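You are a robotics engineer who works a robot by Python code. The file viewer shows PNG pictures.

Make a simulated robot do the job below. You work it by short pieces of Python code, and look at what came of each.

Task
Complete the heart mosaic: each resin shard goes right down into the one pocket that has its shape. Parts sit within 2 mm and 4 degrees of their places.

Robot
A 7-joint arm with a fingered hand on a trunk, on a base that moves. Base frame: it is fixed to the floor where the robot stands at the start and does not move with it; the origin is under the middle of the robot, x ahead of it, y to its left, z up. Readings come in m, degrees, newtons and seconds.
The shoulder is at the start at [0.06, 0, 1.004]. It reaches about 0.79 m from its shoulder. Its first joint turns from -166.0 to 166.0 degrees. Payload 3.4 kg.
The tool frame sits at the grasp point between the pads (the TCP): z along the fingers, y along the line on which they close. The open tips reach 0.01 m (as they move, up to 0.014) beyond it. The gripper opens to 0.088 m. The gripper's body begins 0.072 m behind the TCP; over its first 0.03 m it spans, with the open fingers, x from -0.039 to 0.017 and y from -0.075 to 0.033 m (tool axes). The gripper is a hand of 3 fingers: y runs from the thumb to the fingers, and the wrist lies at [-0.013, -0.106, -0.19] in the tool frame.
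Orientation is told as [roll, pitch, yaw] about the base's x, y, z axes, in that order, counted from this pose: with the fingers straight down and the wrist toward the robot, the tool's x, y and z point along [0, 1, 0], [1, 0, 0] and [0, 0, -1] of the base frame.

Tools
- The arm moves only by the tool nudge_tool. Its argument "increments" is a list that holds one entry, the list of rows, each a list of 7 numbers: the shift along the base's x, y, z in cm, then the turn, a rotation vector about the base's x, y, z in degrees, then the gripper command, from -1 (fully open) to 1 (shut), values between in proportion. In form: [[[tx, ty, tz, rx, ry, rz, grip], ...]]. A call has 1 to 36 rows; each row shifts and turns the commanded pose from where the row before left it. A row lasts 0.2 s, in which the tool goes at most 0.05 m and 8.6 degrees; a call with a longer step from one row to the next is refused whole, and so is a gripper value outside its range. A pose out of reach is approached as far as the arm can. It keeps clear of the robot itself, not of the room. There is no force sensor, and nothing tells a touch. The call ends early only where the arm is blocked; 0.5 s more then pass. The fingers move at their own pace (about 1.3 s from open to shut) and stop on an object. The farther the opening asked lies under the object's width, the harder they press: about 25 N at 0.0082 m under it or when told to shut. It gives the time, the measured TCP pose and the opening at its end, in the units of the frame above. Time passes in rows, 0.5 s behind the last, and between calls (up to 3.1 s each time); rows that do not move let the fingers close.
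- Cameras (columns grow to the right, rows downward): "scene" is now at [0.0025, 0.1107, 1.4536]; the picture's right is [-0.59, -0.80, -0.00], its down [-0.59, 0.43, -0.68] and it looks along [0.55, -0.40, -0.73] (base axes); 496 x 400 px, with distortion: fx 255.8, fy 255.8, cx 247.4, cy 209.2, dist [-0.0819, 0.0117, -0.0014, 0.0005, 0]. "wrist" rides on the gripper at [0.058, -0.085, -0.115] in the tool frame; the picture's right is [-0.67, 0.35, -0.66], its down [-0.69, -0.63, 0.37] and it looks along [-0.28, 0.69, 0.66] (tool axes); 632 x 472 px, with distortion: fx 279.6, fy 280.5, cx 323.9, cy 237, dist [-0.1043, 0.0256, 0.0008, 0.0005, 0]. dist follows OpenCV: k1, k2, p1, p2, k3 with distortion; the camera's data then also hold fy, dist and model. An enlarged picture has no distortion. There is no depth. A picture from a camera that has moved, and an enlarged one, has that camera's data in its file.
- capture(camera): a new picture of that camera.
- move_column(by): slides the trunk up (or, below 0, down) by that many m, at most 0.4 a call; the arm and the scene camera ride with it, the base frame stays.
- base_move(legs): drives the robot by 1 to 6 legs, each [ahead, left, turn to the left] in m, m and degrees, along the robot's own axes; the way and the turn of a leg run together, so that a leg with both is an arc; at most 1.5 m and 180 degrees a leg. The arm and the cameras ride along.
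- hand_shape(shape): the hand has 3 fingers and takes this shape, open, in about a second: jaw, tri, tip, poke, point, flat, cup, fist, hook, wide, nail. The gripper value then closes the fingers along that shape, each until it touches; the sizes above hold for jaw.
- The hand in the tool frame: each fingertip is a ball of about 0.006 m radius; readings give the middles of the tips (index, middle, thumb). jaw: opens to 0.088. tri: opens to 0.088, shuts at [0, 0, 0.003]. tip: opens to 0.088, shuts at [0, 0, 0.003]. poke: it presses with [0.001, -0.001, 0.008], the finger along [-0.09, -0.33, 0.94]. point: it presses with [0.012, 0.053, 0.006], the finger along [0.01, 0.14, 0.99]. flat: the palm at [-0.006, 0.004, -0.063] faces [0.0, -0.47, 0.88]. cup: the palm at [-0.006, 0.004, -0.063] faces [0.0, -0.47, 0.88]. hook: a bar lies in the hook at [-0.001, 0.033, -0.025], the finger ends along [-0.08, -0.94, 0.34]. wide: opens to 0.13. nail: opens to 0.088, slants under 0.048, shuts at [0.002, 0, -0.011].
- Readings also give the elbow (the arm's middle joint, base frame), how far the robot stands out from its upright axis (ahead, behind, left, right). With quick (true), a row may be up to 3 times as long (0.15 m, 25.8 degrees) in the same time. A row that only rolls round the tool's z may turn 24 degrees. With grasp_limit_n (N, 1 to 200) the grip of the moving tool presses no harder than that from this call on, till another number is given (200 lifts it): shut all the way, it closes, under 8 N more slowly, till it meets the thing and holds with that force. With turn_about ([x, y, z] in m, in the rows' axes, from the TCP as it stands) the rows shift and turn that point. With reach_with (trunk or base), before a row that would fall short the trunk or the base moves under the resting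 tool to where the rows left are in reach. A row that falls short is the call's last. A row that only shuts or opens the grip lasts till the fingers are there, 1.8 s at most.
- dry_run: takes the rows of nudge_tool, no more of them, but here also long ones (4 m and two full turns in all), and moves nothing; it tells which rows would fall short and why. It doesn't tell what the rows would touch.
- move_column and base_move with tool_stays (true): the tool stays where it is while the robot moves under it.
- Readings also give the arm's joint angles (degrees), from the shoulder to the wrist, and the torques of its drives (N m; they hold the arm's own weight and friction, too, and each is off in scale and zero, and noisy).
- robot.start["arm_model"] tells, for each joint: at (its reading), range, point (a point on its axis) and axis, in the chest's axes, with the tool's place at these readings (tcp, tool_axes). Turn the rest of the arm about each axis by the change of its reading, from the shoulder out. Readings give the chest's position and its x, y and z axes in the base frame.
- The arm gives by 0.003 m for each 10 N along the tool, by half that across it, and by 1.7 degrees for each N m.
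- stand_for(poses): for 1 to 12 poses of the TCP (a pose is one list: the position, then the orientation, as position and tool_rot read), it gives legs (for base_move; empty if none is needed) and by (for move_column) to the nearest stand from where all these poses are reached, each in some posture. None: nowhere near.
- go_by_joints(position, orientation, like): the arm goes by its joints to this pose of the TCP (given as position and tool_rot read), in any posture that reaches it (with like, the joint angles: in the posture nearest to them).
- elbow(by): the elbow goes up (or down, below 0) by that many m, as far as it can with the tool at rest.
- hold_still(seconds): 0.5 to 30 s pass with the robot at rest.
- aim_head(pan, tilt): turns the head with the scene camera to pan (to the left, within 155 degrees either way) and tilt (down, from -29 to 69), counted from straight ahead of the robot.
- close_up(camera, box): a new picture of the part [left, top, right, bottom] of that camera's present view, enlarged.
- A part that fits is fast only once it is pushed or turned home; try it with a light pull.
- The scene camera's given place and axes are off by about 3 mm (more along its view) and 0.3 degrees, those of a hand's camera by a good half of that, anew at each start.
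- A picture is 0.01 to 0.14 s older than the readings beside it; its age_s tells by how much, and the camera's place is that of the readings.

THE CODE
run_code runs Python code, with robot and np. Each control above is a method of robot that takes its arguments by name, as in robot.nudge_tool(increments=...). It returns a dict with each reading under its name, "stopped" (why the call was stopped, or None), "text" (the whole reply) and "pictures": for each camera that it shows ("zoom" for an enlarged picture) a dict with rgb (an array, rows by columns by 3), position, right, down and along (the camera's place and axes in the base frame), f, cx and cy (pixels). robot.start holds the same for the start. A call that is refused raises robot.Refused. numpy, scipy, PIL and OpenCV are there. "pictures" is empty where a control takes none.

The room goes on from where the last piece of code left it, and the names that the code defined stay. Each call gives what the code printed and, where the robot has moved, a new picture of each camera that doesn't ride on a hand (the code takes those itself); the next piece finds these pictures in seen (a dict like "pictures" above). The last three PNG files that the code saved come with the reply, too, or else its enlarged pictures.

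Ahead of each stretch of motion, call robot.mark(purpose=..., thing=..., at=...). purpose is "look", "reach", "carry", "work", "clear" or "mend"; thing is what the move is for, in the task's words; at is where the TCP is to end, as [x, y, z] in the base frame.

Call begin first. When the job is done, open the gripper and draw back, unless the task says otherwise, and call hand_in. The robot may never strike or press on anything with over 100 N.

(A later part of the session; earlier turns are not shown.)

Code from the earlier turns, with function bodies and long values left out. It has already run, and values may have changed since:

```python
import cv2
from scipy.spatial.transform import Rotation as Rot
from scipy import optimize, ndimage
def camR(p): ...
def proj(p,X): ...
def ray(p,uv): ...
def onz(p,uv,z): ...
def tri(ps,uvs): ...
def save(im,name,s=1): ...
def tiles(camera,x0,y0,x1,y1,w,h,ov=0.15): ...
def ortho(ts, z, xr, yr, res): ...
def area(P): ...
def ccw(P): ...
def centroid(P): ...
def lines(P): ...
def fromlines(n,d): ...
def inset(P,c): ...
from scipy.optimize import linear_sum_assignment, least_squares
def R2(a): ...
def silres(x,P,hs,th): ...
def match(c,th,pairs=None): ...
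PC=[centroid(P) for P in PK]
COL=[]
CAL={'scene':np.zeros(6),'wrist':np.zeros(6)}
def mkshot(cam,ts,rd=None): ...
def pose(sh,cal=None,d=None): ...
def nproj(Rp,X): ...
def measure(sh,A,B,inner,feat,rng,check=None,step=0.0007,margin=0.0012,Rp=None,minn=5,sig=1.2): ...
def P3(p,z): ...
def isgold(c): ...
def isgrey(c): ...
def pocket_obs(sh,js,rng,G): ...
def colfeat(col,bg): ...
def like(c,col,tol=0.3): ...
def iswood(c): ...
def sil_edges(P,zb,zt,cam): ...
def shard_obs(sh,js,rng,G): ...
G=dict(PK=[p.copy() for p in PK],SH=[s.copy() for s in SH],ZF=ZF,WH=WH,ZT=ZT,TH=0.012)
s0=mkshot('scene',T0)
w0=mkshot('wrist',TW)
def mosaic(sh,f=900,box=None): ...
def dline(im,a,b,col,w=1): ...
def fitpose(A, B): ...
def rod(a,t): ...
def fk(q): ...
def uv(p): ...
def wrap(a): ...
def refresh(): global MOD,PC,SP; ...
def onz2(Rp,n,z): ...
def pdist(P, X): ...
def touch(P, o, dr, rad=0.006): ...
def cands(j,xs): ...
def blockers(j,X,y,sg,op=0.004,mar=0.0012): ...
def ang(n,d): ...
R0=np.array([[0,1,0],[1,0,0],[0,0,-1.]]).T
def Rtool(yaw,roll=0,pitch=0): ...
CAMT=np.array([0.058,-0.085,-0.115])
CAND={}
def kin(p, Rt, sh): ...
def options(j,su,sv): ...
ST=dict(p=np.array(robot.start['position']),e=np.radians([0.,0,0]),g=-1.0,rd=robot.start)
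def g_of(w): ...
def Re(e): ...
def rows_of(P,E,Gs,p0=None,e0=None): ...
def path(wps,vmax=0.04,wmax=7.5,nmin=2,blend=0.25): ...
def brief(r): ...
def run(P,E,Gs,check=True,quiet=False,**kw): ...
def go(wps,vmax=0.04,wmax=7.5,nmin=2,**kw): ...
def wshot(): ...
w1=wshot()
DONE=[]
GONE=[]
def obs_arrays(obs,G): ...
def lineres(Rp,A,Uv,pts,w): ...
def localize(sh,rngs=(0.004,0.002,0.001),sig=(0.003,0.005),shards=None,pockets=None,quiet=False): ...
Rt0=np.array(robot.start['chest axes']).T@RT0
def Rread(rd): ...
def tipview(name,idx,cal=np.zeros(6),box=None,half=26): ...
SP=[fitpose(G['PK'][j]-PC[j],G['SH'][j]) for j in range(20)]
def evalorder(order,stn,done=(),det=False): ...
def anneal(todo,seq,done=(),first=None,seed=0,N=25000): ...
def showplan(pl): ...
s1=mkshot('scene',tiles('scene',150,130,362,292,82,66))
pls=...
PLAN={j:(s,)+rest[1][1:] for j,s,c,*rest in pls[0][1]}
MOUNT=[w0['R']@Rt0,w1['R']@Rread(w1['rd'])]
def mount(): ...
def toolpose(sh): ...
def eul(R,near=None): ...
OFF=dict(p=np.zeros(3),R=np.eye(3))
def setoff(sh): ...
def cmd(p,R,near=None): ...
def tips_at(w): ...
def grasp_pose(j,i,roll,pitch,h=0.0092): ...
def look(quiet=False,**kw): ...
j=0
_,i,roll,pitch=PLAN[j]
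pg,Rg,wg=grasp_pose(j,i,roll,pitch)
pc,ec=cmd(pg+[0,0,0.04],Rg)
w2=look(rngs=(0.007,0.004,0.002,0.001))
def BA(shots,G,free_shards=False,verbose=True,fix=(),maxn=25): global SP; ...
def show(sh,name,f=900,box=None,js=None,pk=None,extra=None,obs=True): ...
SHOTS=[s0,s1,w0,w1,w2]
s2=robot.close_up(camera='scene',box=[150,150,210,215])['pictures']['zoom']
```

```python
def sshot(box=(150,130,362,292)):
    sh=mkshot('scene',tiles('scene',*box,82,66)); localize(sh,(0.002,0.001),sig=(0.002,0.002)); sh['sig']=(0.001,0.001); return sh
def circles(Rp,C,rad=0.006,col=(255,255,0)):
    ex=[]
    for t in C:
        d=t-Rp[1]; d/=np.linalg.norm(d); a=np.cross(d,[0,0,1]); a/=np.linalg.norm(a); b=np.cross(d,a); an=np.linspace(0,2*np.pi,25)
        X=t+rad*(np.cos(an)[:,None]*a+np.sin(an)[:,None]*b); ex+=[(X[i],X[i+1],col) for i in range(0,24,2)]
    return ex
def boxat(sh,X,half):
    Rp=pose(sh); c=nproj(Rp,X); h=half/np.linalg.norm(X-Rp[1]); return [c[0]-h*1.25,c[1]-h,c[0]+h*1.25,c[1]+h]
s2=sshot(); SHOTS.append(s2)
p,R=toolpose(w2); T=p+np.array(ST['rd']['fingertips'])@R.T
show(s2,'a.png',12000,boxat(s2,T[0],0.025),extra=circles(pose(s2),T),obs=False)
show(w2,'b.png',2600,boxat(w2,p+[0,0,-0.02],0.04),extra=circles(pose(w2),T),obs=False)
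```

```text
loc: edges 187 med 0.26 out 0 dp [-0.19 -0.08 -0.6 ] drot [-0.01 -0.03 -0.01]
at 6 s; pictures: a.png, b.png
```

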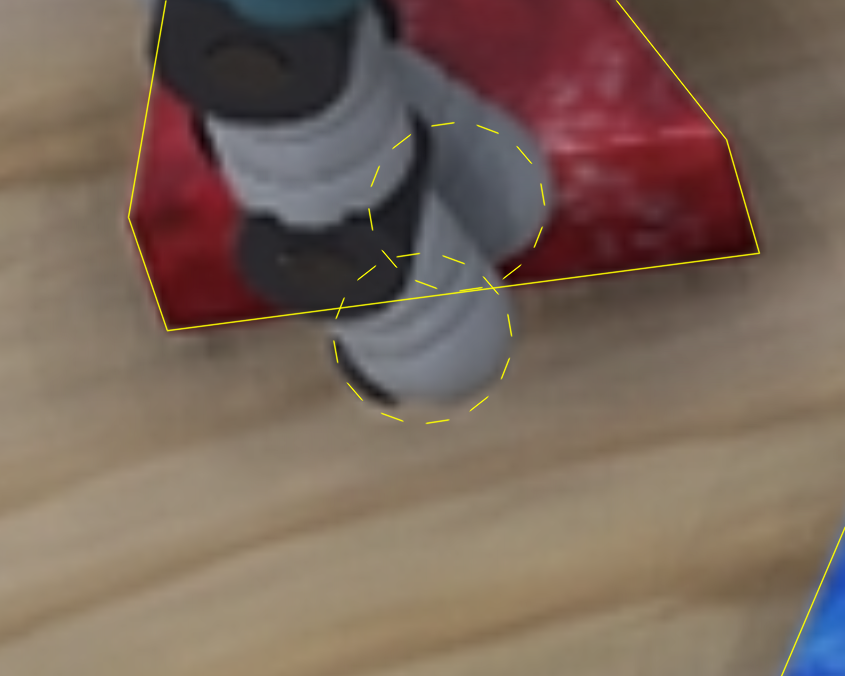

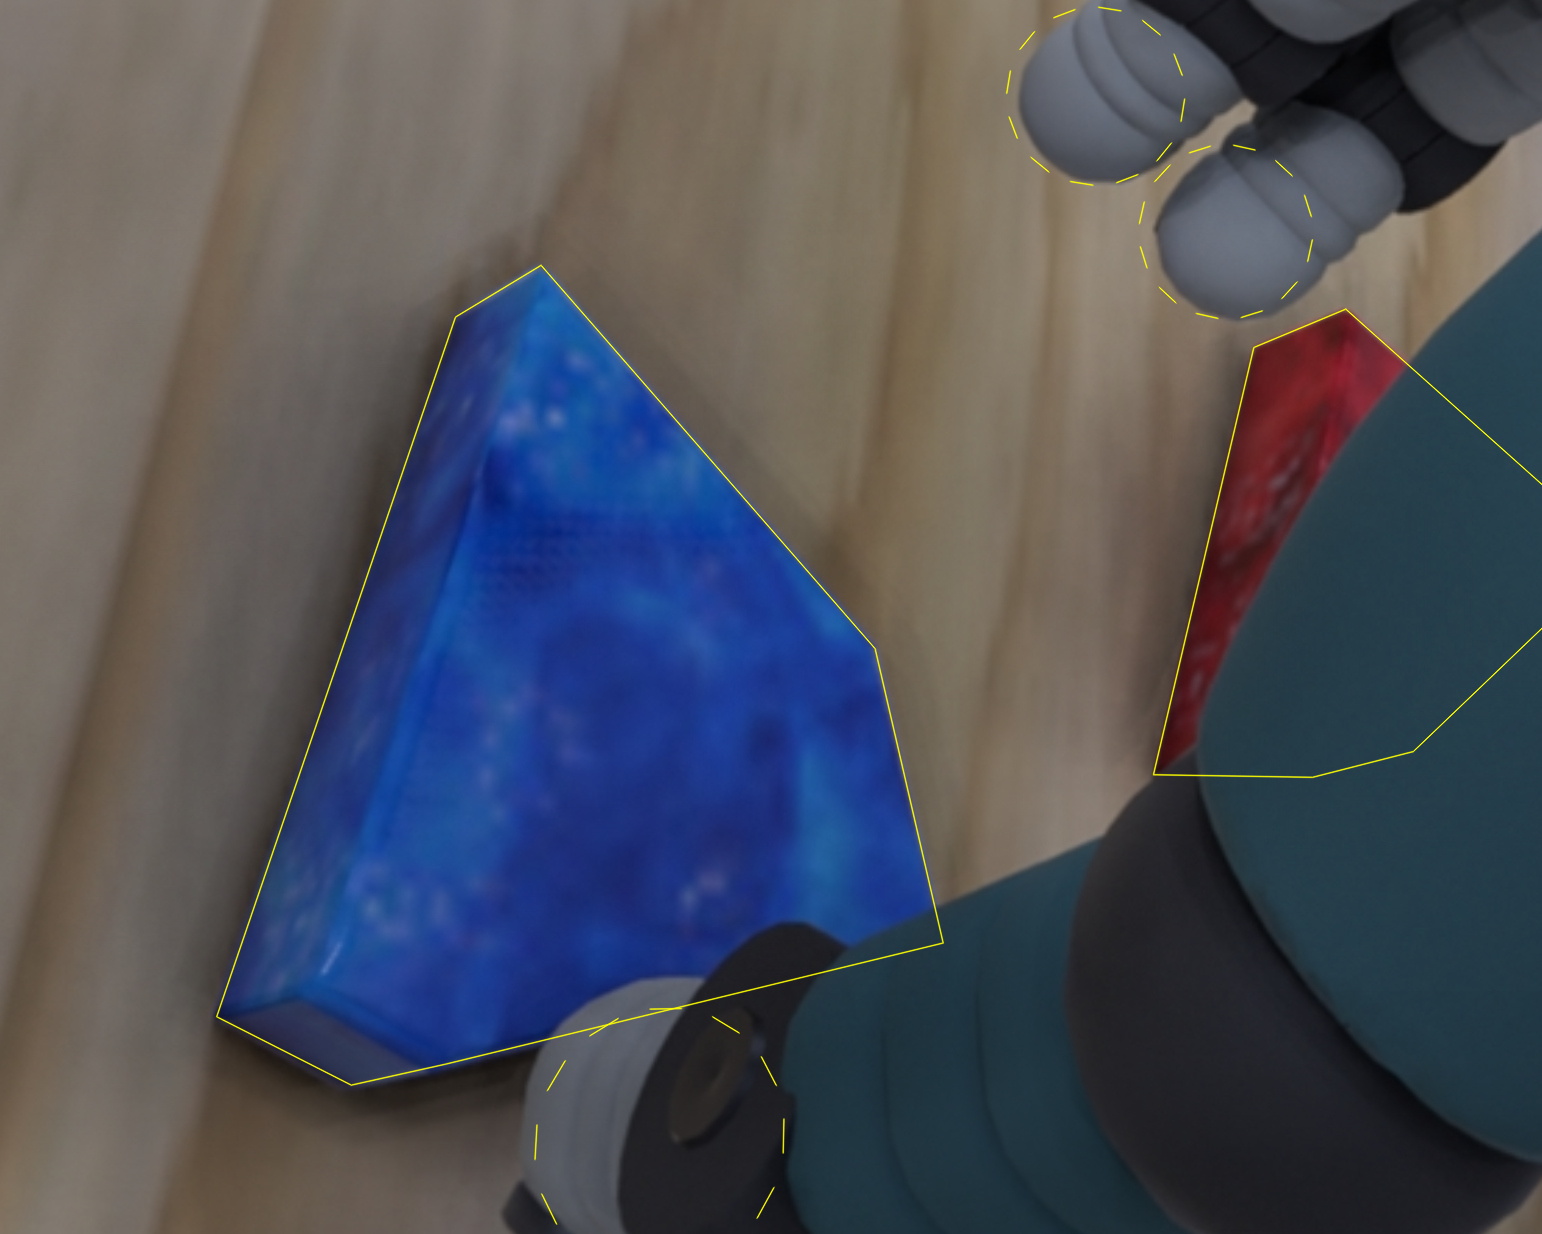

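```python
G['BV']=0.0003
def sil_edges(P,zb,zt,cam):
    n,d=lines(P); fr=n@cam[:2]>d; E=[]; Pt=fromlines(n,d-G['BV'])
    for i in range(len(P)):
        k=(i+1)%len(P)
        E.append((i,'b',P3(P[i],zb),P3(P[k],zb)) if fr[i] else (i,'t',P3(Pt[i],zt),P3(Pt[k],zt)))
        if fr[i]!=fr[i-1]: E.append((i,'v',P3(P[i],zb),P3(P[i],zt)))
    return E
def obs_arrays(obs,G):
    A=[];Uv=[];pts=[];w=[]
    for o in obs:
        P=G['PK' if o[0]=='P' else 'SH'][o[1]]; i=o[2]; a,b=P[i],P[(i+1)%len(P)]; t=(b-a)/np.linalg.norm(b-a)
        z=(G['ZF']+G['WH']*(o[3]=='t')) if o[0]=='P' else (G['ZT']+G['TH']*(o[3]=='t'))
        if o[0]=='S' and o[3]=='t': a=a+G['BV']*np.array([-t[1],t[0]])
        A.append(P3(a,z)); Uv.append([0,0,1.] if o[3]=='v' else P3(t,0)); pts.append(o[4]); w.append(np.hypot(0.0003*np.sqrt(1+12/o[5]),(0.00005 if o[0]=='P' else 0.00015)/o[6]))
    return np.array(A),np.array(Uv),np.array(pts),np.array(w)
def BA(shots,G,verbose=True,fix=(),maxn=25):
    x0=[*CAL['scene'],*CAL['wrist'],G['ZF'],G['WH'],G['ZT'],G['TH'],G['CL'],G['BV']]
    sg=[.003,.003,.005,*[.0052]*3,.0004,.0004,.0006,*[.003]*3,1,.01,1,.01,.01,.002]; mu=[0]*12+x0[12:18]
    for k in fix: sg[k]=1e-6; mu[k]=x0[k]
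    ish=len(x0)
    for sh in shots:
        x0+=list(sh['d']); s=sh['sig']; sg+=[s[0]]*3+[s[1]]*3; mu+=[0]*6
    ip=len(x0); cnt=[len(P) for P in G['PK']]; st=np.r_[0,np.cumsum(cnt)]; NE=st[-1]
    pm=np.concatenate([(P+np.roll(P,-1,0))/2 for P in G['PK']]); n=np.concatenate([lines(P)[0] for P in G['PK']]); pa=np.arctan2(n[:,1],n[:,0])
    x0+=[0]*NE+list(pa); mu+=[0]*NE+list(pa); sg+=[1]*NE+[.3]*NE
    iS=len(x0); own=np.repeat(np.arange(20),cnt); prev=np.array([st[own[e]]+(e-st[own[e]]-1)%cnt[own[e]] for e in range(NE)])
    pc=np.array([centroid(P) for P in G['PK']])
    for j in range(20):
        v=list(fitpose(G['PK'][j]-pc[j],G['SH'][j])); x0+=v; mu+=v; sg+=[1,1,1]
    x0=np.array(x0,float);mu=np.array(mu,float);sg=np.array(sg)
    O=[(k,)+o for k,sh in enumerate(shots) for o in sh['obs']]
    k_=np.array([o[0] for o in O]); isS=np.array([o[1]=='S' for o in O]); e_=np.array([st[o[2]]+o[3] for o in O]); ty=np.array([o[4] for o in O])
    pts=np.array([o[5] for o in O]); nn=np.array([o[6] for o in O]); ds=np.array([o[7] for o in O])
    sig=np.array([0.25/shots[k]['ts'][0]['f'] for k in k_])*np.sqrt(1+12/nn); sig=np.hypot(sig,np.where(isS,0.0001,0.00004)/ds)
    def geo(x):
        a=x[ip+NE:ip+2*NE]; n=np.c_[np.cos(a),np.sin(a)]; d=(n*pm).sum(1)+x[ip:ip+NE]
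        q=x[iS:].reshape(20,3)[own]; a2=a+q[:,2]; n2=np.c_[np.cos(a2),np.sin(a2)]; d2=d-(n*pc[own]).sum(1)-x[16]+(n2*q[:,:2]).sum(1)
        return n,d,n2,d2
    def verts(n,d): return np.linalg.solve(np.stack([n[prev],n],1),np.stack([d[prev],d],1)[...,None])[...,0]
    top=ty=='t'; v=ty=='v'
    def fun(x):
        n,d,n2,d2=geo(x); N=np.where(isS[:,None],n2[e_],n[e_]); D=np.where(isS,d2[e_]-x[17]*top,d[e_])
        z=np.where(isS,x[14]+x[15]*top,x[12]+x[13]*top)
        A=np.c_[N*D[:,None],z]; Uu=np.c_[-N[:,1],N[:,0],0*z]
        A[v,:2]=verts(n2,d2)[e_[v]]; Uu[v]=[0,0,1]
        Rs=[pose(sh,x[0:6] if sh['cam']=='scene' else x[6:12],x[ish+6*k:ish+6*k+6]) for k,sh in enumerate(shots)]
        R=np.array([r[0] for r in Rs])[k_]; p=np.array([r[1] for r in Rs])[k_]
        l=np.einsum('nij,nj->ni',R,np.cross(A-p,Uu)); l/=np.linalg.norm(l[:,:2],axis=1)[:,None]
        return ((np.einsum('nkj,nj->nk',pts,l[:,:2])+l[:,2:3])/sig[:,None]).ravel()
    x=x0.copy()
    for it in range(maxn):
        r=fun(x); J=np.empty((len(r),len(x)))
        for i in range(len(x)):
            y=x.copy(); y[i]+=1e-7; J[:,i]=(fun(y)-r)/1e-7
        sc=max(2,2.2*np.median(np.abs(r))); rr=np.repeat(np.abs(r.reshape(-1,2)).max(1),2); w=1/(1+(rr/sc)**2)
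        H=J.T@(J*w[:,None])+np.diag(1/sg**2); dx=-np.linalg.solve(H,J.T@(w*r)+(x-mu)/sg**2); x+=dx
        if np.abs(dx[:18]).max()<5e-6: break
    sd=np.sqrt(np.diag(np.linalg.inv(H))); r=fun(x).reshape(-1,2)
    CAL['scene']=x[:6].copy(); CAL['wrist']=x[6:12].copy()
    G.update(ZF=x[12],WH=x[13],ZT=x[14],TH=x[15],CL=x[16],BV=x[17])
    for k,sh in enumerate(shots): sh['d']=x[ish+6*k:ish+6*k+6].copy()
    n,d,n2,d2=geo(x); V1=verts(n,d); V2=verts(n2,d2)
    G['PK']=[V1[st[j]:st[j+1]] for j in range(20)]; G['SH']=[V2[st[j]:st[j+1]] for j in range(20)]
    global SP
    refresh(); SP=[fitpose(G['PK'][j]-PC[j],G['SH'][j]) for j in range(20)]
    if verbose:
        u=np.r_[[1e3]*3,[57.3]*3]
        print('it',it,'scene',(x[:6]*u).round(2),'wrist',(x[6:12]*u).round(2),'+-',(sd[6:12]*u).round(2))
        print('ZF WH ZT TH CL BV',(x[12:18]*1e3).round(2),'+-',(sd[12:18]*1e3).round(2),'size',np.linalg.norm(PC[2]-PC[18]).round(5))
        for k,sh in enumerate(shots):
            m=k_==k; print(k,sh['cam'],m.sum(),'med',np.median(np.abs(r[m])).round(2),'out',(np.abs(r[m]).max(1)>4).sum(),(sh['d']*u).round(2))
    return O,r
O_,r_=BA(SHOTS,G); setoff(w2)
def tips_at(w): return np.array([[0.0053,w/2+0.0055,0.0032],[-0.009,w/2+0.0058,0.0034],[-0.0003,-w/2-0.0062,0.0025]])
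def recand(j):
    al,s,x,y,C=cands(j,[(0,-1),(0.005,1),(-0.009,1)])
    at,ai,am=ang(C[0][1],-y),ang(C[1][1],y),ang(C[2][1],y)
    a=np.maximum(np.abs(at),np.maximum(np.abs(ai),np.abs(am))); e=np.minimum(np.minimum(C[0][3],C[1][3]),C[2][3])
    Bt=blockers(j,C[0][0],y,-1); Bf=blockers(j,C[1][0],y,1)|blockers(j,C[2][0],y,1)
    k=np.where((e>0.0015)&(a<27))[0]; tf=(C[1][4]+C[2][4])/2
    CAND[j]=dict(al=al[k],s=s[k],a=a[k],e=e[k],Bt=Bt[k],Bf=Bf[k],w=(tf+C[0][4]-0.012)[k],c=(x*s[:,None]+y*((tf-C[0][4])/2)[:,None])[k],skew=(C[1][4]-C[2][4])[k])
def ginfo(j,al,s):
    al=np.radians(al); y=np.array([[np.cos(al),np.sin(al)]]); x=np.c_[-y[:,1],y[:,0]]
    C=[touch(MOD[j],x*(s+xo),y*sg) for xo,sg in ((0,-1),(0.005,1),(-0.009,1))]; tf=(C[1][4]+C[2][4])[0]/2
    return dict(al=al,w=tf+C[0][4][0]-0.012,c=x[0]*s+y[0]*(tf-C[0][4][0])/2,angs=np.round([ang(C[0][1],-y)[0],ang(C[1][1],y)[0],ang(C[2][1],y)[0]]),e=np.round([c[3][0]*1e3 for c in C],1),skew=(C[1][4]-C[2][4])[0],X=np.array([c[0][0] for c in C]))
def grasp_pose(j,gi,roll,pitch,h=0.009):
    R=Rtool(gi['al']+SP[j][2],np.radians(roll),np.radians(pitch)); T=tips_at(gi['w'])@R.T
    c=R2(SP[j][2])@gi['c']+SP[j][:2]; mid=(T[2]+(9*T[0]+5*T[1])/14)/2
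    hz=T[:,2]-np.array([0,0,0.0007]); z=G['ZT']+max(h-(hz.max()+hz.min())/2,0.007-hz.min())
    return np.array([*(c-mid[:2]),z]),R
gi=ginfo(0,42,0.003); print(gi)
pg,Rg=grasp_pose(0,gi,0,0); pc,ec=cmd(pg,Rg); print(pg,pc,np.degrees(ec))
r=go([(pc,ec,ST['g'])],vmax=0.02)
w3=look(rngs=(0.002,0.001)); p,R=setoff(w3); print('to go',((pg-p)*1e3).round(2))
T=p+np.array(ST['rd']['fingertips'])@R.T; print('tip heights',((T[:,2]-G['ZT'])*1e3).round(1))
show(w3,'a.png',2000,boxat(w3,p,0.04),extra=circles(pose(w3),T))
s3=sshot(); show(s3,'b.png',10000,boxat(s3,p,0.04),extra=circles(pose(s3),T),obs=False)
```

```text
it 6 scene [ 4.45  1.59 -0.28 -0.04 -0.28 -0.2 ] wrist [ 0.13 -0.09  0.34 -0.08 -0.11 -0.17] +- [0.39 0.39 0.57 0.08 0.06 0.08]
ZF WH ZT TH CL BV [816.37   3.44 803.43  12.24   0.68   0.15] +- [0.98 0.05 1.   0.05 0.02 0.03] size 0.20627
0 scene 238 med 0.33 out 8 [ 0.21  0.18  0.1  -0.01  0.   -0.01]
1 scene 128 med 0.34 out 2 [ 0.14 -0.25 -0.29  0.02 -0.01  0.01]
2 wrist 205 med 0.56 out 8 [-0.55  0.25  0.58  0.02 -0.01 -0.04]
3 wrist 167 med 0.49 out 6 [ 0.93  0.2  -0.06 -0.03 -0.03 -0.02]
4 wrist 26 med 0.5 out 0 [ 0.42 -1.02  0.42 -0.01  0.01  0.02]
5 scene 187 med 0.35 out 8 [ 0.15  0.25  0.17 -0.01 -0.   -0.01]
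tool seen [ 0.6195 -0.0708  0.852 ] [54.58 -0.13 -0.09] off mm [ 0.08  1.73 -0.42] deg [ 0.07 -0.15 -0.  ]
{'al': np.float64(0.7330382858376184), 'w': np.float64(0.044146545410156265), 'c': array([-0.00468793, -0.00018414]), 'angs': array([ 9., -8., -8.]), 'e': array([ 4.1, 14.9,  8. ]), 'skew': np.float64(0.002061462402343745), 'X': array([[-0.02555044, -0.01896882],
       [ 0.0135949 ,  0.02300597],
       [ 0.02143077,  0.01122255]])}
[ 0.61514167 -0.07573854  0.81572752] [ 0.61506189 -0.07746929  0.81614999] [54.76734135  0.08166323  0.14306878]
4 rows; t 6.8 pos [0.6174, -0.0756, 0.8176] rot [-0.1, 0.1, 54.6] w 0.0600 tips [[0.0052, 0.0357, 0.0025], [-0.0086, 0.036, 0.0031], [-0.0008, -0.0367, 0.0026]] q [6.6, 60.0, -23.2, 58.1, 62.7, 66.4, -99.9] trunk [-0.477, 0.113] stopped None | err mm [2.3 1.9 1.5]
loc: edges 23 med 0.66 out 0 dp [-0.91  1.36  1.17] drot [ 0.04  0.09 -0.09]
tool seen [ 0.6161 -0.076   0.817 ] [54.56 -0.05  0.02] off mm [1.02 1.45 0.83] deg [ 0.02 -0.17 -0.21]
to go [-0.94  0.28 -1.25]
tip heights [11.  10.4 11. ]
loc: edges 192 med 0.28 out 1 dp [-0.11 -0.03 -0.29] drot [-0.   -0.01 -0.01]
at 7 s; pictures: scene, a.png, b.png
```

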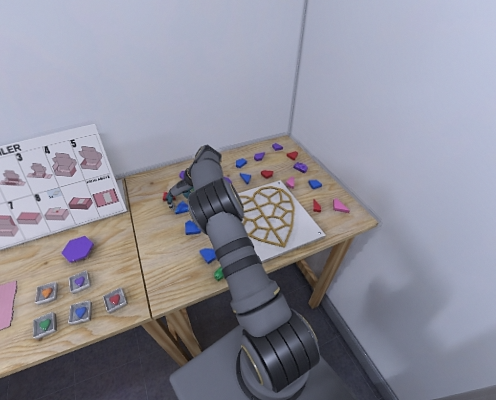

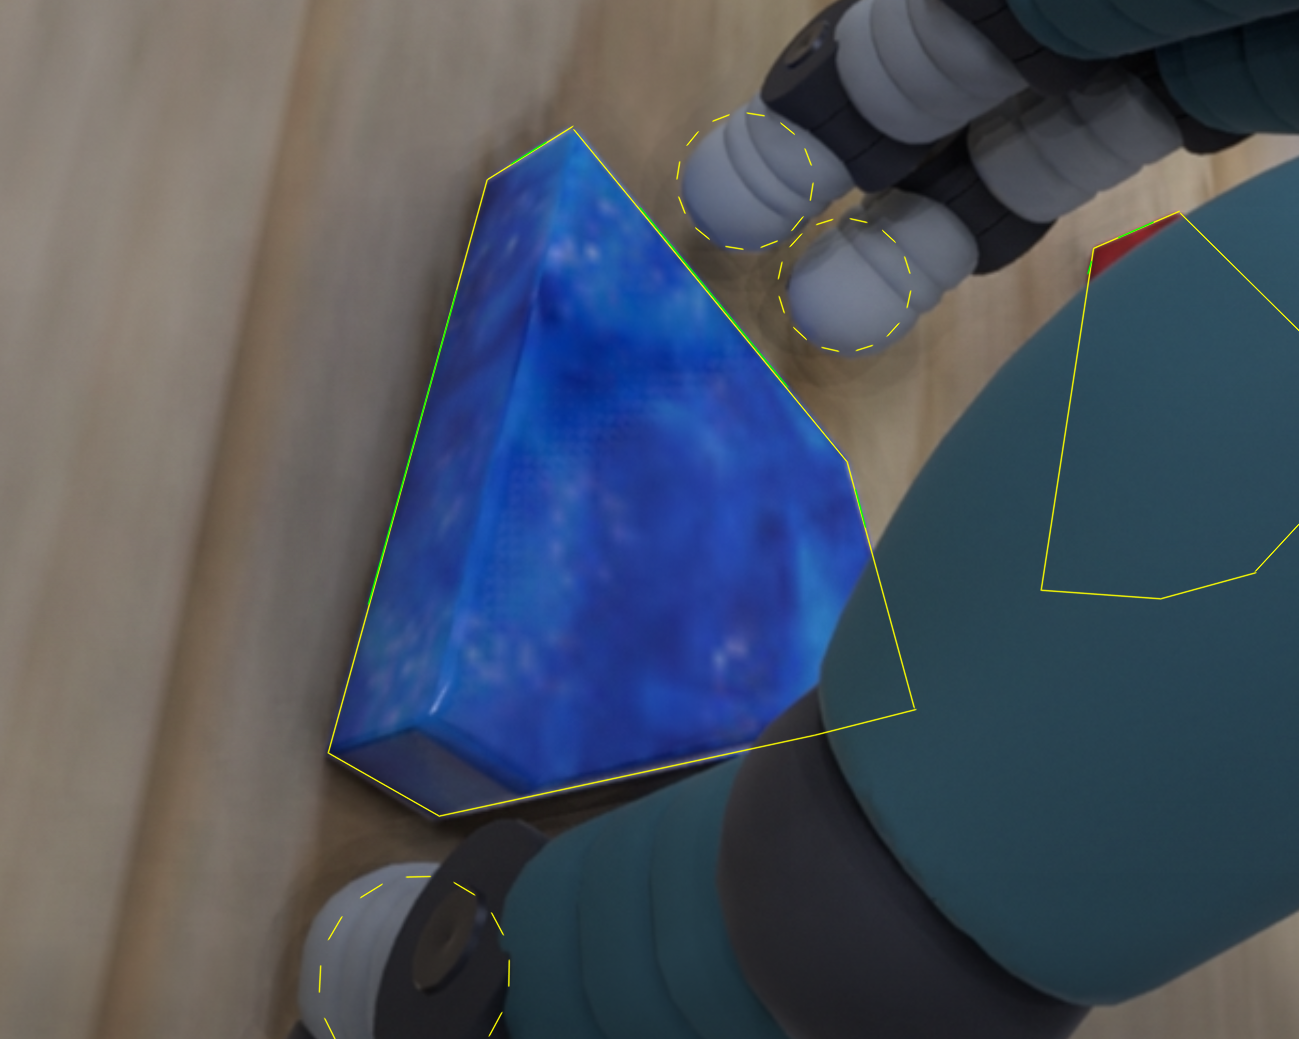

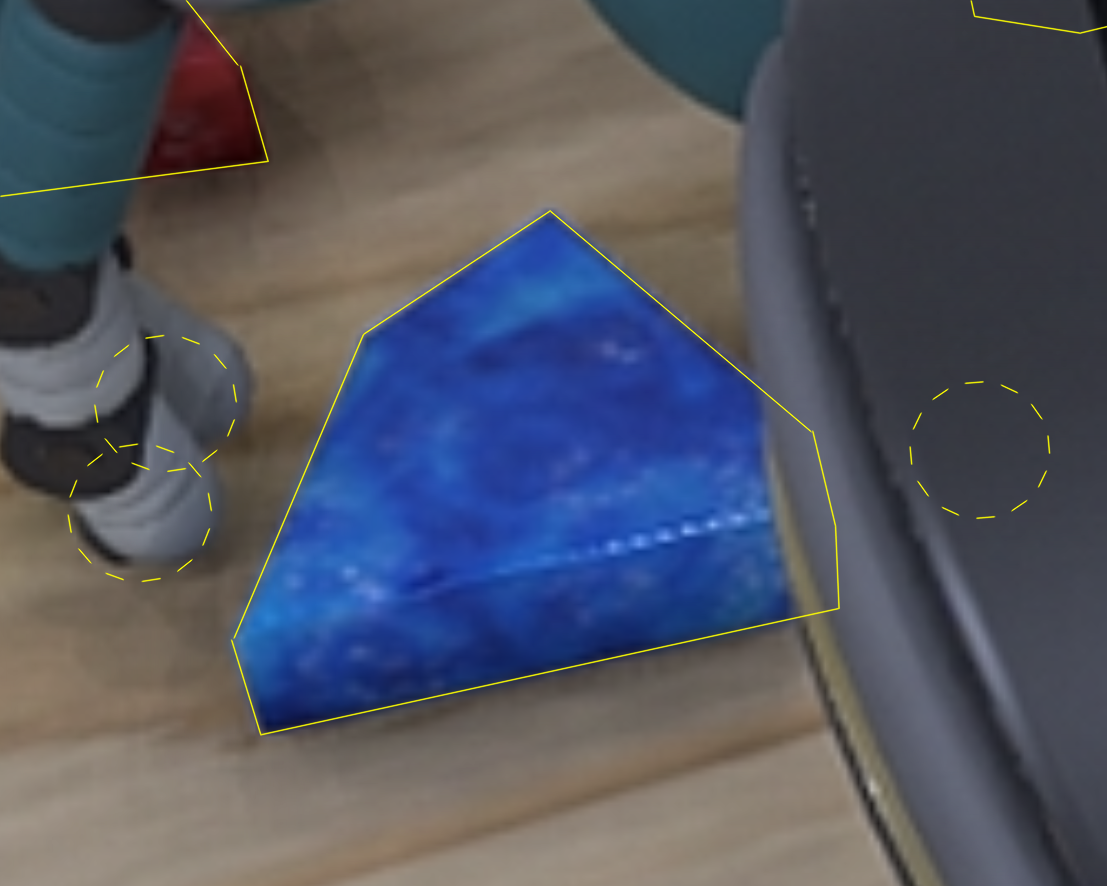

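```python
pc,ec=cmd(pg+[0,0,-0.0008],Rg)
r=run([pc,pc],[ec,ec],[ST['g'],1.0],grasp_limit_n=8)
GONE.append(0)
w4=look(rngs=(0.002,0.001)); p,R=setoff(w4); print('to go',((pg-p)*1e3).round(2))
T=p+np.array(ST['rd']['fingertips'])@R.T; print('tip heights',((T[:,2]-G['ZT'])*1e3).round(1))
show(w4,'a.png',2000,boxat(w4,p,0.04),extra=circles(pose(w4),T),js=[0])
s3=sshot(); show(s3,'b.png',10000,boxat(s3,p,0.04),extra=circles(pose(s3),T),obs=False,js=[0])
```

```text
2 rows; t 8.3 pos [0.615, -0.076, 0.8155] rot [-0.2, 0.0, 55.1] w 0.0404 tips [[0.0053, 0.0249, 0.0031], [-0.0079, 0.0244, 0.0034], [-0.0001, -0.0289, 0.0018]] q [6.7, 60.1, -23.0, 58.4, 62.6, 66.5, -100.6] trunk [-0.477, 0.113] stopped None | err mm [0.9 1.2 1.4]
loc: edges 18 med 0.58 out 0 dp [-0.19  1.28  1.38] drot [ 0.04  0.12 -0.06]
tool seen [ 0.6146 -0.0759  0.8151] [55.05 -0.04  0.01] off mm [0.48 1.24 1.02] deg [-0.01 -0.2   0.07]
to go [0.53 0.21 0.61]
tip heights [8.6 8.3 9.9]
loc: edges 187 med 0.26 out 1 dp [-0.14 -0.02 -0.3 ] drot [-0.   -0.01 -0.01]
at 8 s; pictures: scene, a.png, b.png
```

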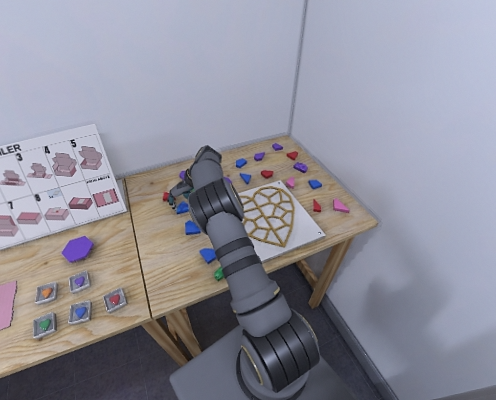

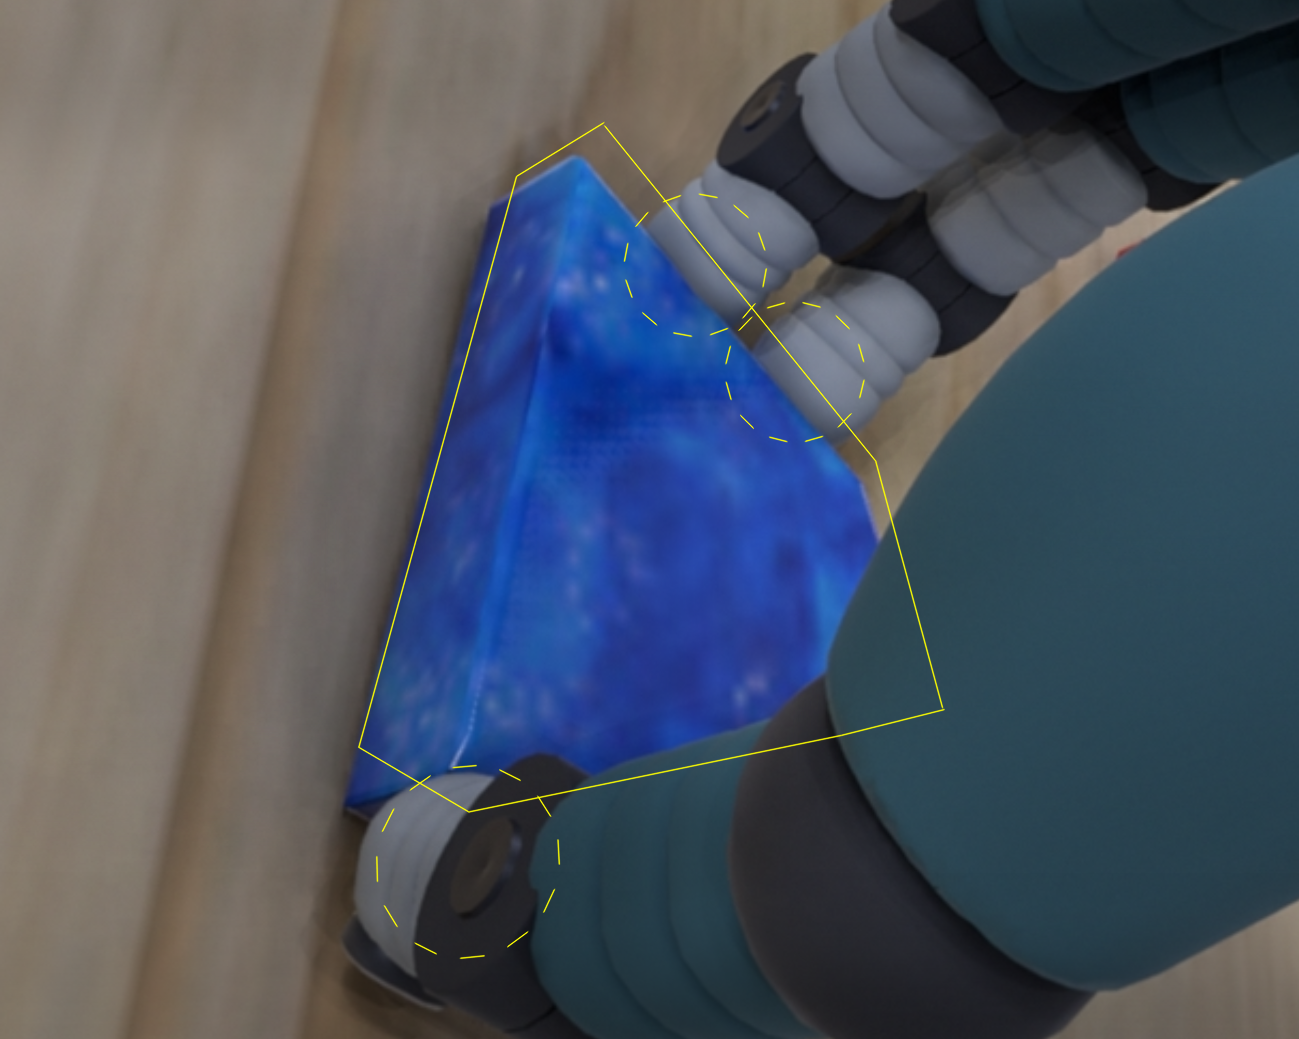

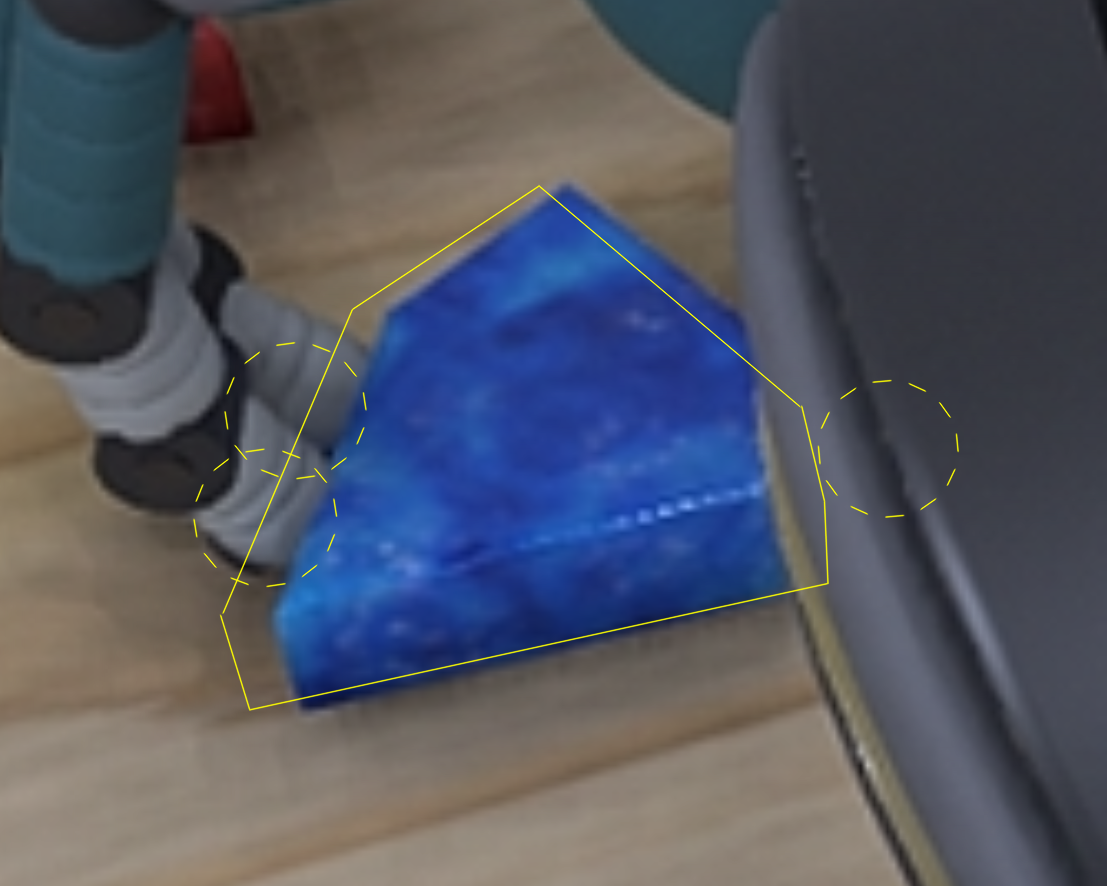

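```python
GR=np.ones(3)/3**.5
def chroma(col): d=col-(col@GR)*GR; return d/np.linalg.norm(d)
def isteal(c): return (c[...,0]<0.72*c[...,1])&(c[...,1]>0.68*c[...,2])&(c[...,1]<1.08*c[...,2])
def measure2(sh,Rp,A,B,inner,col,rng,occ=(),step=0.0005,margin=0.0012,minn=6):
    """silhouette edge of a coloured shard against any ground"""
    L=np.linalg.norm(B-A)
    if L<2*margin+0.002 or ((np.array([A,B])-Rp[1])@Rp[0][2]).min()<0.03: return None
    s=np.linspace(margin/L,1-margin/L,max(7,int(L/step))); X=A+(B-A)*s[:,None]
    a,b,c=nproj(Rp,np.array([A,B,inner])); q=nproj(Rp,X); dist=np.linalg.norm((A+B)/2-Rp[1])
    if np.linalg.norm(b-a)*sh['ts'][0]['f']<8: return None
    t=(b-a)/np.linalg.norm(b-a); n=np.array([t[1],-t[0]])
    if n@(c-a)>0: n=-n
    free=np.ones(len(q),bool)
    for C,rad in occ:
        dv=X-Rp[1]; dv/=np.linalg.norm(dv,axis=1)[:,None]; w_=C-Rp[1]; free&=np.linalg.norm(w_-(dv@w_)[:,None]*dv,axis=1)>rad
    cd=chroma(col); off=np.full(len(q),np.nan); mar=np.zeros(len(q)); fs=[]
    def score(p):
        ch=p-(p@GR)[...,None]*GR; al=ch@cd; pe=np.linalg.norm(ch-al[...,None]*cd,axis=-1)
        return np.clip((al-1.0*pe)/(np.linalg.norm(p,axis=-1)+25),0.035,0.2)
    for T in sh['ts']:
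        f=T['f']; uv_=q*f+[T['cx'],T['cy']]; H,W=T['rgb'].shape[:2]
        w=max(3,rng/dist*f); m=np.minimum(np.minimum(uv_[:,0],W-1-uv_[:,0]),np.minimum(uv_[:,1],H-1-uv_[:,1]))-w-9
        k=(m>mar)&free
        if not k.any(): continue
        o=np.arange(-np.ceil(w)-8,np.ceil(w)+8.01,0.5); g=(uv_[k][:,None,:]+o[None,:,None]*n).astype(np.float32)
        pr=sum(cv2.remap(T['rgb'],g[...,0]+np.float32(e*t[0]),g[...,1]+np.float32(e*t[1]),cv2.INTER_LINEAR).astype(np.float32) for e in (-1.5,-.5,.5,1.5))/4
        sc=score(pr); Gd=-ndimage.gaussian_filter1d(sc,2.5,axis=1,order=1); i=Gd[:,15:-15].argmax(1)+15; r=np.arange(len(i))
        ci,co=pr[r,i-8],pr[r,i+8]; ok=(i>15)&(i<len(o)-16)&(sc[r,i-8]>0.075)&(sc[r,i+8]<0.05)&~isteal(co)&(co.max(-1)>38)
        dd=ci-co; G2=-ndimage.gaussian_filter1d(np.einsum('nkc,nc->nk',pr,dd),2.2,axis=1,order=1)
        win=i[:,None]+np.arange(-5,6); i2=win[r,G2[r[:,None],win].argmax(1)]; ok&=np.abs(i2-i)<5
        y0,y1,y2=G2[r,i2-1],G2[r,i2],G2[r,i2+1]; de=0.5*(y0-y2)/np.minimum(y0-2*y1+y2,-1e-6)
        off[k]=np.where(ok,(o[i2]+0.5*de.clip(-1,1))/f,np.nan); mar[k]=m[k]; fs.append(f)
    idx=np.where(np.isfinite(off))[0]
    if len(idx)<minn: return None
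    u=(q-a)@t; tol=0.6/np.mean(fs); bi=None; rs=np.random.RandomState(0)
    for _ in range(60):
        i,j=rs.choice(idx,2,replace=False)
        if abs(i-j)<3: continue
        sl=(off[j]-off[i])/(u[j]-u[i])
        if abs(sl)>min(0.25,0.04+rng*60): continue
        inl=idx[np.abs(off[idx]-off[i]-sl*(u[idx]-u[i]))<tol]
        if bi is None or len(inl)>len(bi): bi=inl
    if bi is None or len(bi)<max(minn,0.45*len(idx)): return None
    cf=np.polyfit(u[bi],off[bi],1); um,us=u[bi].mean(),u[bi].std()
    return np.array([a+t*v+n*np.polyval(cf,v) for v in (um-us,um+us)]),len(bi),dist
def inframe(Rp,R,t): return Rp[0]@R,(Rp[1]-t)@R   # camera pose in a frame with pose (R,t)
def fit_shard(j,views,R,t,sig,rngs=(0.005,0.0025,0.001),quiet=False,start=None):
    """views: (shot, camera pose, occluders) all in one frame; (R,t) prior pose of the shard; sig: prior sigmas in the shard's own axes"""
    x=np.zeros(6) if start is None else start.copy(); sig=np.array(sig); P=MOD[j]; cen=np.array([0,0,G['TH']/2])
    def po(x): R1=R@Rot.from_rotvec(x[3:]).as_matrix(); return R1,t+R@x[:3]
    for rng in rngs:
        R1,t1=po(x); D=[]
        for sh,Rp,occ in views:
            Rl=inframe(Rp,R1,t1); ob=[]; oc=[((C-t1)@R1,rad) for C,rad in occ]
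            for i,k,A,B in sil_edges(P,0,G['TH'],Rl[1]):
                m=measure2(sh,Rl,A,B,cen,COL[j],rng,oc,margin=0.0012 if k!='v' else 0.0018)
                if m: ob.append((A,(B-A)/np.linalg.norm(B-A),m[0],np.hypot(0.3/sh['ts'][0]['f']*np.sqrt(1+20/m[1]),0.00008/m[2]),(i,k)))
            sh['hobs']=ob
            if ob: D.append((Rp,[np.array([o[k] for o in ob]) for k in range(4)]))
        if not D: print('no shard edges'); return R,t,None
        def fun(x):
            R1,t1=po(x); return np.concatenate([lineres(inframe(Rp,R1,t1),*ar) for Rp,ar in D])
        for fs in ((30,6,2) if rng>0.002 else (4,2)):
            for _ in range(4):
                w=1/np.sqrt(1+(np.repeat(np.abs(fun(x)).reshape(-1,2).max(1),2)/fs)**2)
                o=least_squares(lambda x:np.r_[fun(x)*w,x/sig],x,x_scale=1e-3); x=o.x
    r=np.abs(fun(x)).reshape(-1,2).max(1); sd=np.sqrt(np.diag(np.linalg.inv(o.jac.T@o.jac))); u=np.r_[[1e3]*3,[57.3]*3]
    if not quiet: print('shard fit',[[ob[4] for ob in v[0]['hobs']] for v in views],'res',r.round(1),'\n  d',(x*u).round(2),'+-',(sd*u).round(2))
    return po(x)+(dict(x=x,sd=sd,r=r),)
def wire(j,R,t,cam,col=(255,255,0)):
    return [(R@A+t,R@B+t,col) for i,k,A,B in sil_edges(MOD[j],0,G['TH'],(cam-t)@R)]
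def Rz(a): return Rot.from_rotvec([0,0,a]).as_matrix()
def thumb_occ(p,R,rd): 
    T=np.array(rd['fingertips']); return [(p+R@T[2],0.0095),(p+R@(T[2]+[0.002,-0.002,-0.012]),0.011)]
def view(sh,name,X,half,extra,f=None,**kw):
    d=np.linalg.norm(X-pose(sh)[1]); ob=sh.get('obs',[]); sh['obs']=ob+[(0,0,0,0,o[2]) for o in sh.get('hobs',[])]
    show(sh,name,f or 400*d/half,boxat(sh,X,half),extra=extra,**kw); sh['obs']=ob
Rs,ts=Rz(SP[0][2]),P3(SP[0][:2],G['ZT'])
R1,t1,inf=fit_shard(0,[(w4,pose(w4),thumb_occ(p,R,w4['rd']))],Rs,ts,[.005,.005,.0003,.004,.004,.1])
R1,t1,inf=fit_shard(0,[(w4,pose(w4),thumb_occ(p,R,w4['rd'])),(s3,pose(s3),[])],Rs,ts,[.005,.005,.003,.04,.04,.1])
view(w4,'a.png',p,0.035,wire(0,R1,t1,pose(w4)[1])); view(s3,'b.png',p,0.035,wire(0,R1,t1,pose(s3)[1]))
```

```text
shard fit [[(2, 't'), (3, 't'), (4, 'b'), (4, 'v')]] res [0.4 0.7 0.  0.3] 
  d [-2.33 -2.36 -0.07 -0.    0.01  1.89] +- [0.27 0.14 0.28 0.22 0.21 0.26]
shard fit [[(2, 't'), (3, 't'), (4, 'b'), (4, 'v')], [(1, 't'), (2, 't'), (3, 't'), (4, 'b'), (4, 'v')]] res [0.4 1.1 0.4 0.4 0.2 0.5 0.4 1.6 0.4] 
  d [-2.55 -2.49  0.08  0.52 -0.2   2.23] +- [0.19 0.07 0.22 0.63 0.52 0.36]
at 8 s; pictures: a.png, b.png
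```

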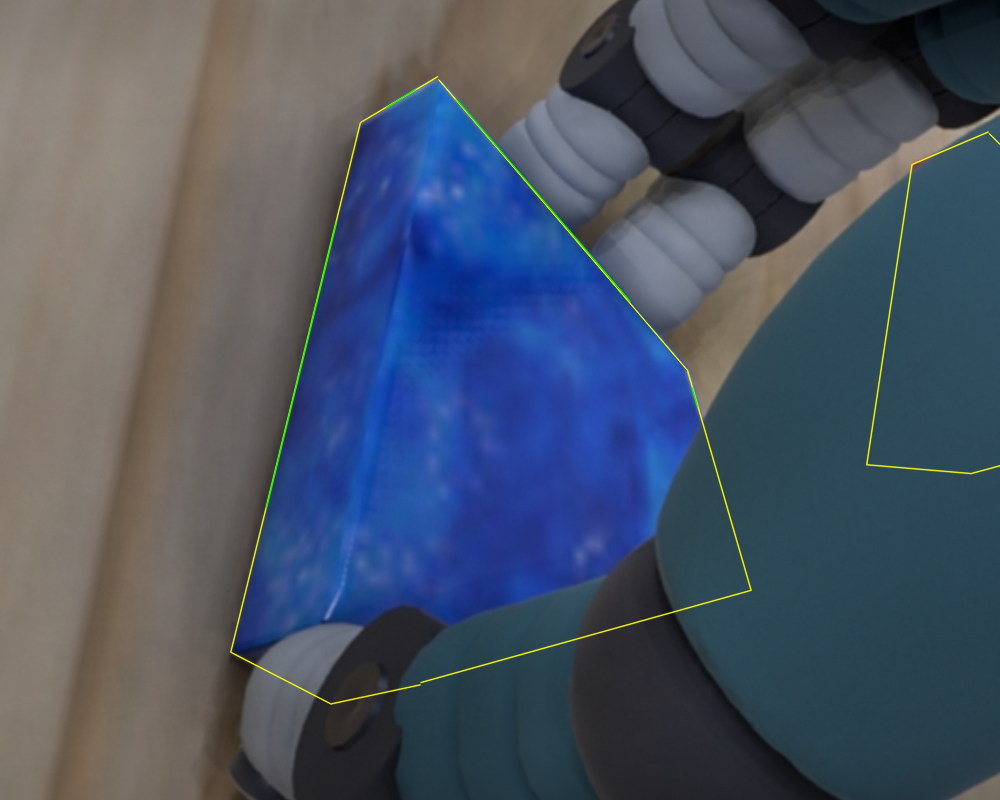

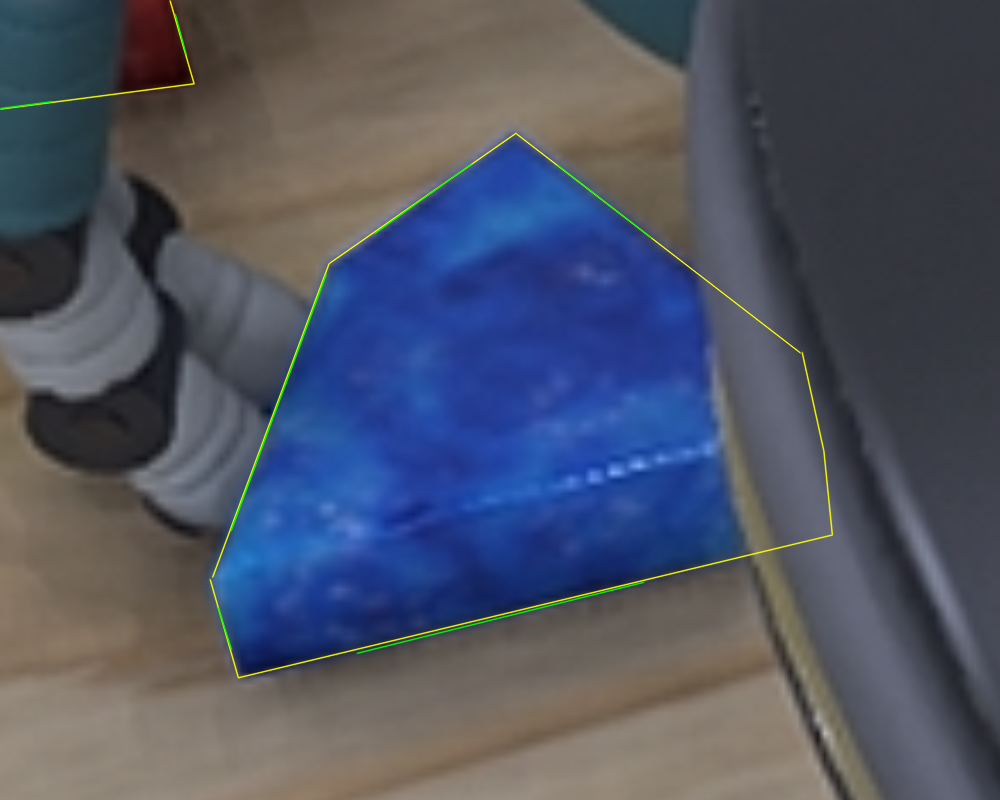

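```python
R1,t1,inf=fit_shard(0,[(w4,pose(w4),thumb_occ(p,R,w4['rd']))],Rs,ts,[.005,.005,.0002,.003,.003,.1])
HELD=dict(j=0,R=R.T@R1,t=R.T@(t1-p))
def place_pose(dz,d=(0,0),Rs=np.eye(3)):
    j=HELD['j']; Rt=Rs@HELD['R'].T; return P3(PC[j]+np.array(d),G['ZF']+dz)-Rt@HELD['t'],Rt
pp,Rp_=place_pose(0.009); pc,ec=cmd(pp,Rp_); print(pp,np.degrees(ec))
robot.mark(purpose='carry',thing='blue marbled shard',at=place_pose(0.001)[0].round(4).tolist())
up=ST['p'].copy(); up[2]=0.852
r=go([(up,ST['e'],1),(P3(pc,0.858),ec,1),(pc,ec,1)],vmax=0.03)
def held_now(sh,sig=(.001,.001,.0005,.012,.012,.03),ssh=None,rngs=(0.0025,0.001),quiet=False):
    j=HELD['j']; p,R=toolpose(sh); vs=[(sh,pose(sh),thumb_occ(p,R,sh['rd']))]+([(ssh,pose(ssh),[])] if ssh else [])
    R1,t1,inf=fit_shard(j,vs,R@HELD['R'],p+R@HELD['t'],sig,rngs,quiet)
    print('shard to pocket mm',((t1-P3(PC[j],G['ZF']))*1e3).round(2),'deg',np.degrees(Rot.from_matrix(R1).as_rotvec()).round(2),'gaps',gaps(j,R1,t1).round(2))
    return R1,t1,p,R
def gaps(j,R1,t1):
    B=(np.c_[MOD[j],np.zeros(len(MOD[j]))]@R1.T+t1)[:,:2]; n,d=lines(G['PK'][j]); return (d-(B@n.T).max(0))*1e3
w5=look(rngs=(0.003,0.0015,0.0008)); setoff(w5)
R1,t1,p,R=held_now(w5)
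view(w5,'a.png',p,0.045,wire(0,R1,t1,pose(w5)[1]))
s4=sshot(); held_now(w5,sig=(.002,.002,.002,.04,.04,.04),ssh=s4); view(s4,'b.png',p,0.045,wire(0,R1,t1,pose(s4)[1]))
```

```text
shard fit [[(2, 't'), (3, 't'), (4, 'b'), (4, 'v')]] res [0.5 0.7 0.  0.3] 
  d [-2.36 -2.38 -0.03 -0.    0.01  1.9 ] +- [0.19 0.11 0.19 0.17 0.16 0.25]
[ 0.51978517 -0.2114436   0.83709396] [40.31382368  0.09037135  0.15064817]
10 rows; t 10.7 pos [0.5203, -0.2107, 0.8373] rot [0.1, 0.1, 40.7] w 0.0393 tips [[0.0053, 0.0249, 0.0031], [-0.0079, 0.0244, 0.0034], [-0.0001, -0.0289, 0.0018]] q [17.6, 47.4, -28.5, 79.2, 64.8, 66.7, -110.3] trunk [-0.477, 0.113] stopped None | err mm [1.  2.  1.2]
loc: edges 59 med 0.92 out 7 dp [0.5  1.12 1.09] drot [-0.03  0.09 -0.06]
tool seen [ 0.5191 -0.2109  0.8372] [40.65  0.16  0.21] off mm [-0.25  1.74  1.16] deg [0.01 0.08 0.34]
shard fit [[(2, 't'), (3, 't'), (4, 'b'), (4, 'v')]] res [0.5 0.9 0.2 0.9] 
  d [ 0.03  0.05 -0.18  0.19  0.06 -0.08] +- [0.4  0.18 0.41 0.61 0.48 0.45]
shard to pocket mm [-0.75  0.57  8.94] deg [0.22 0.35 0.19] gaps [ 0.6   1.13  1.38  0.95 -0.36]
loc: edges 139 med 0.32 out 1 dp [-0.27 -0.   -0.45] drot [-0.01 -0.02 -0.  ]
shard fit [[(2, 't'), (3, 't'), (4, 'b'), (4, 'v')], []] res [0.3 1.  0.2 1. ] 
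  d [ 0.38  0.13 -0.62  1.15 -0.52  0.46] +- [0.84 0.34 0.88 1.41 0.93 0.83]
shard to pocket mm [-0.41  0.65  8.5 ] deg [ 1.18 -0.23  0.72] gaps [ 0.75  1.08  0.86  0.52 -0.36]
at 11 s; pictures: scene, a.png, b.png
```

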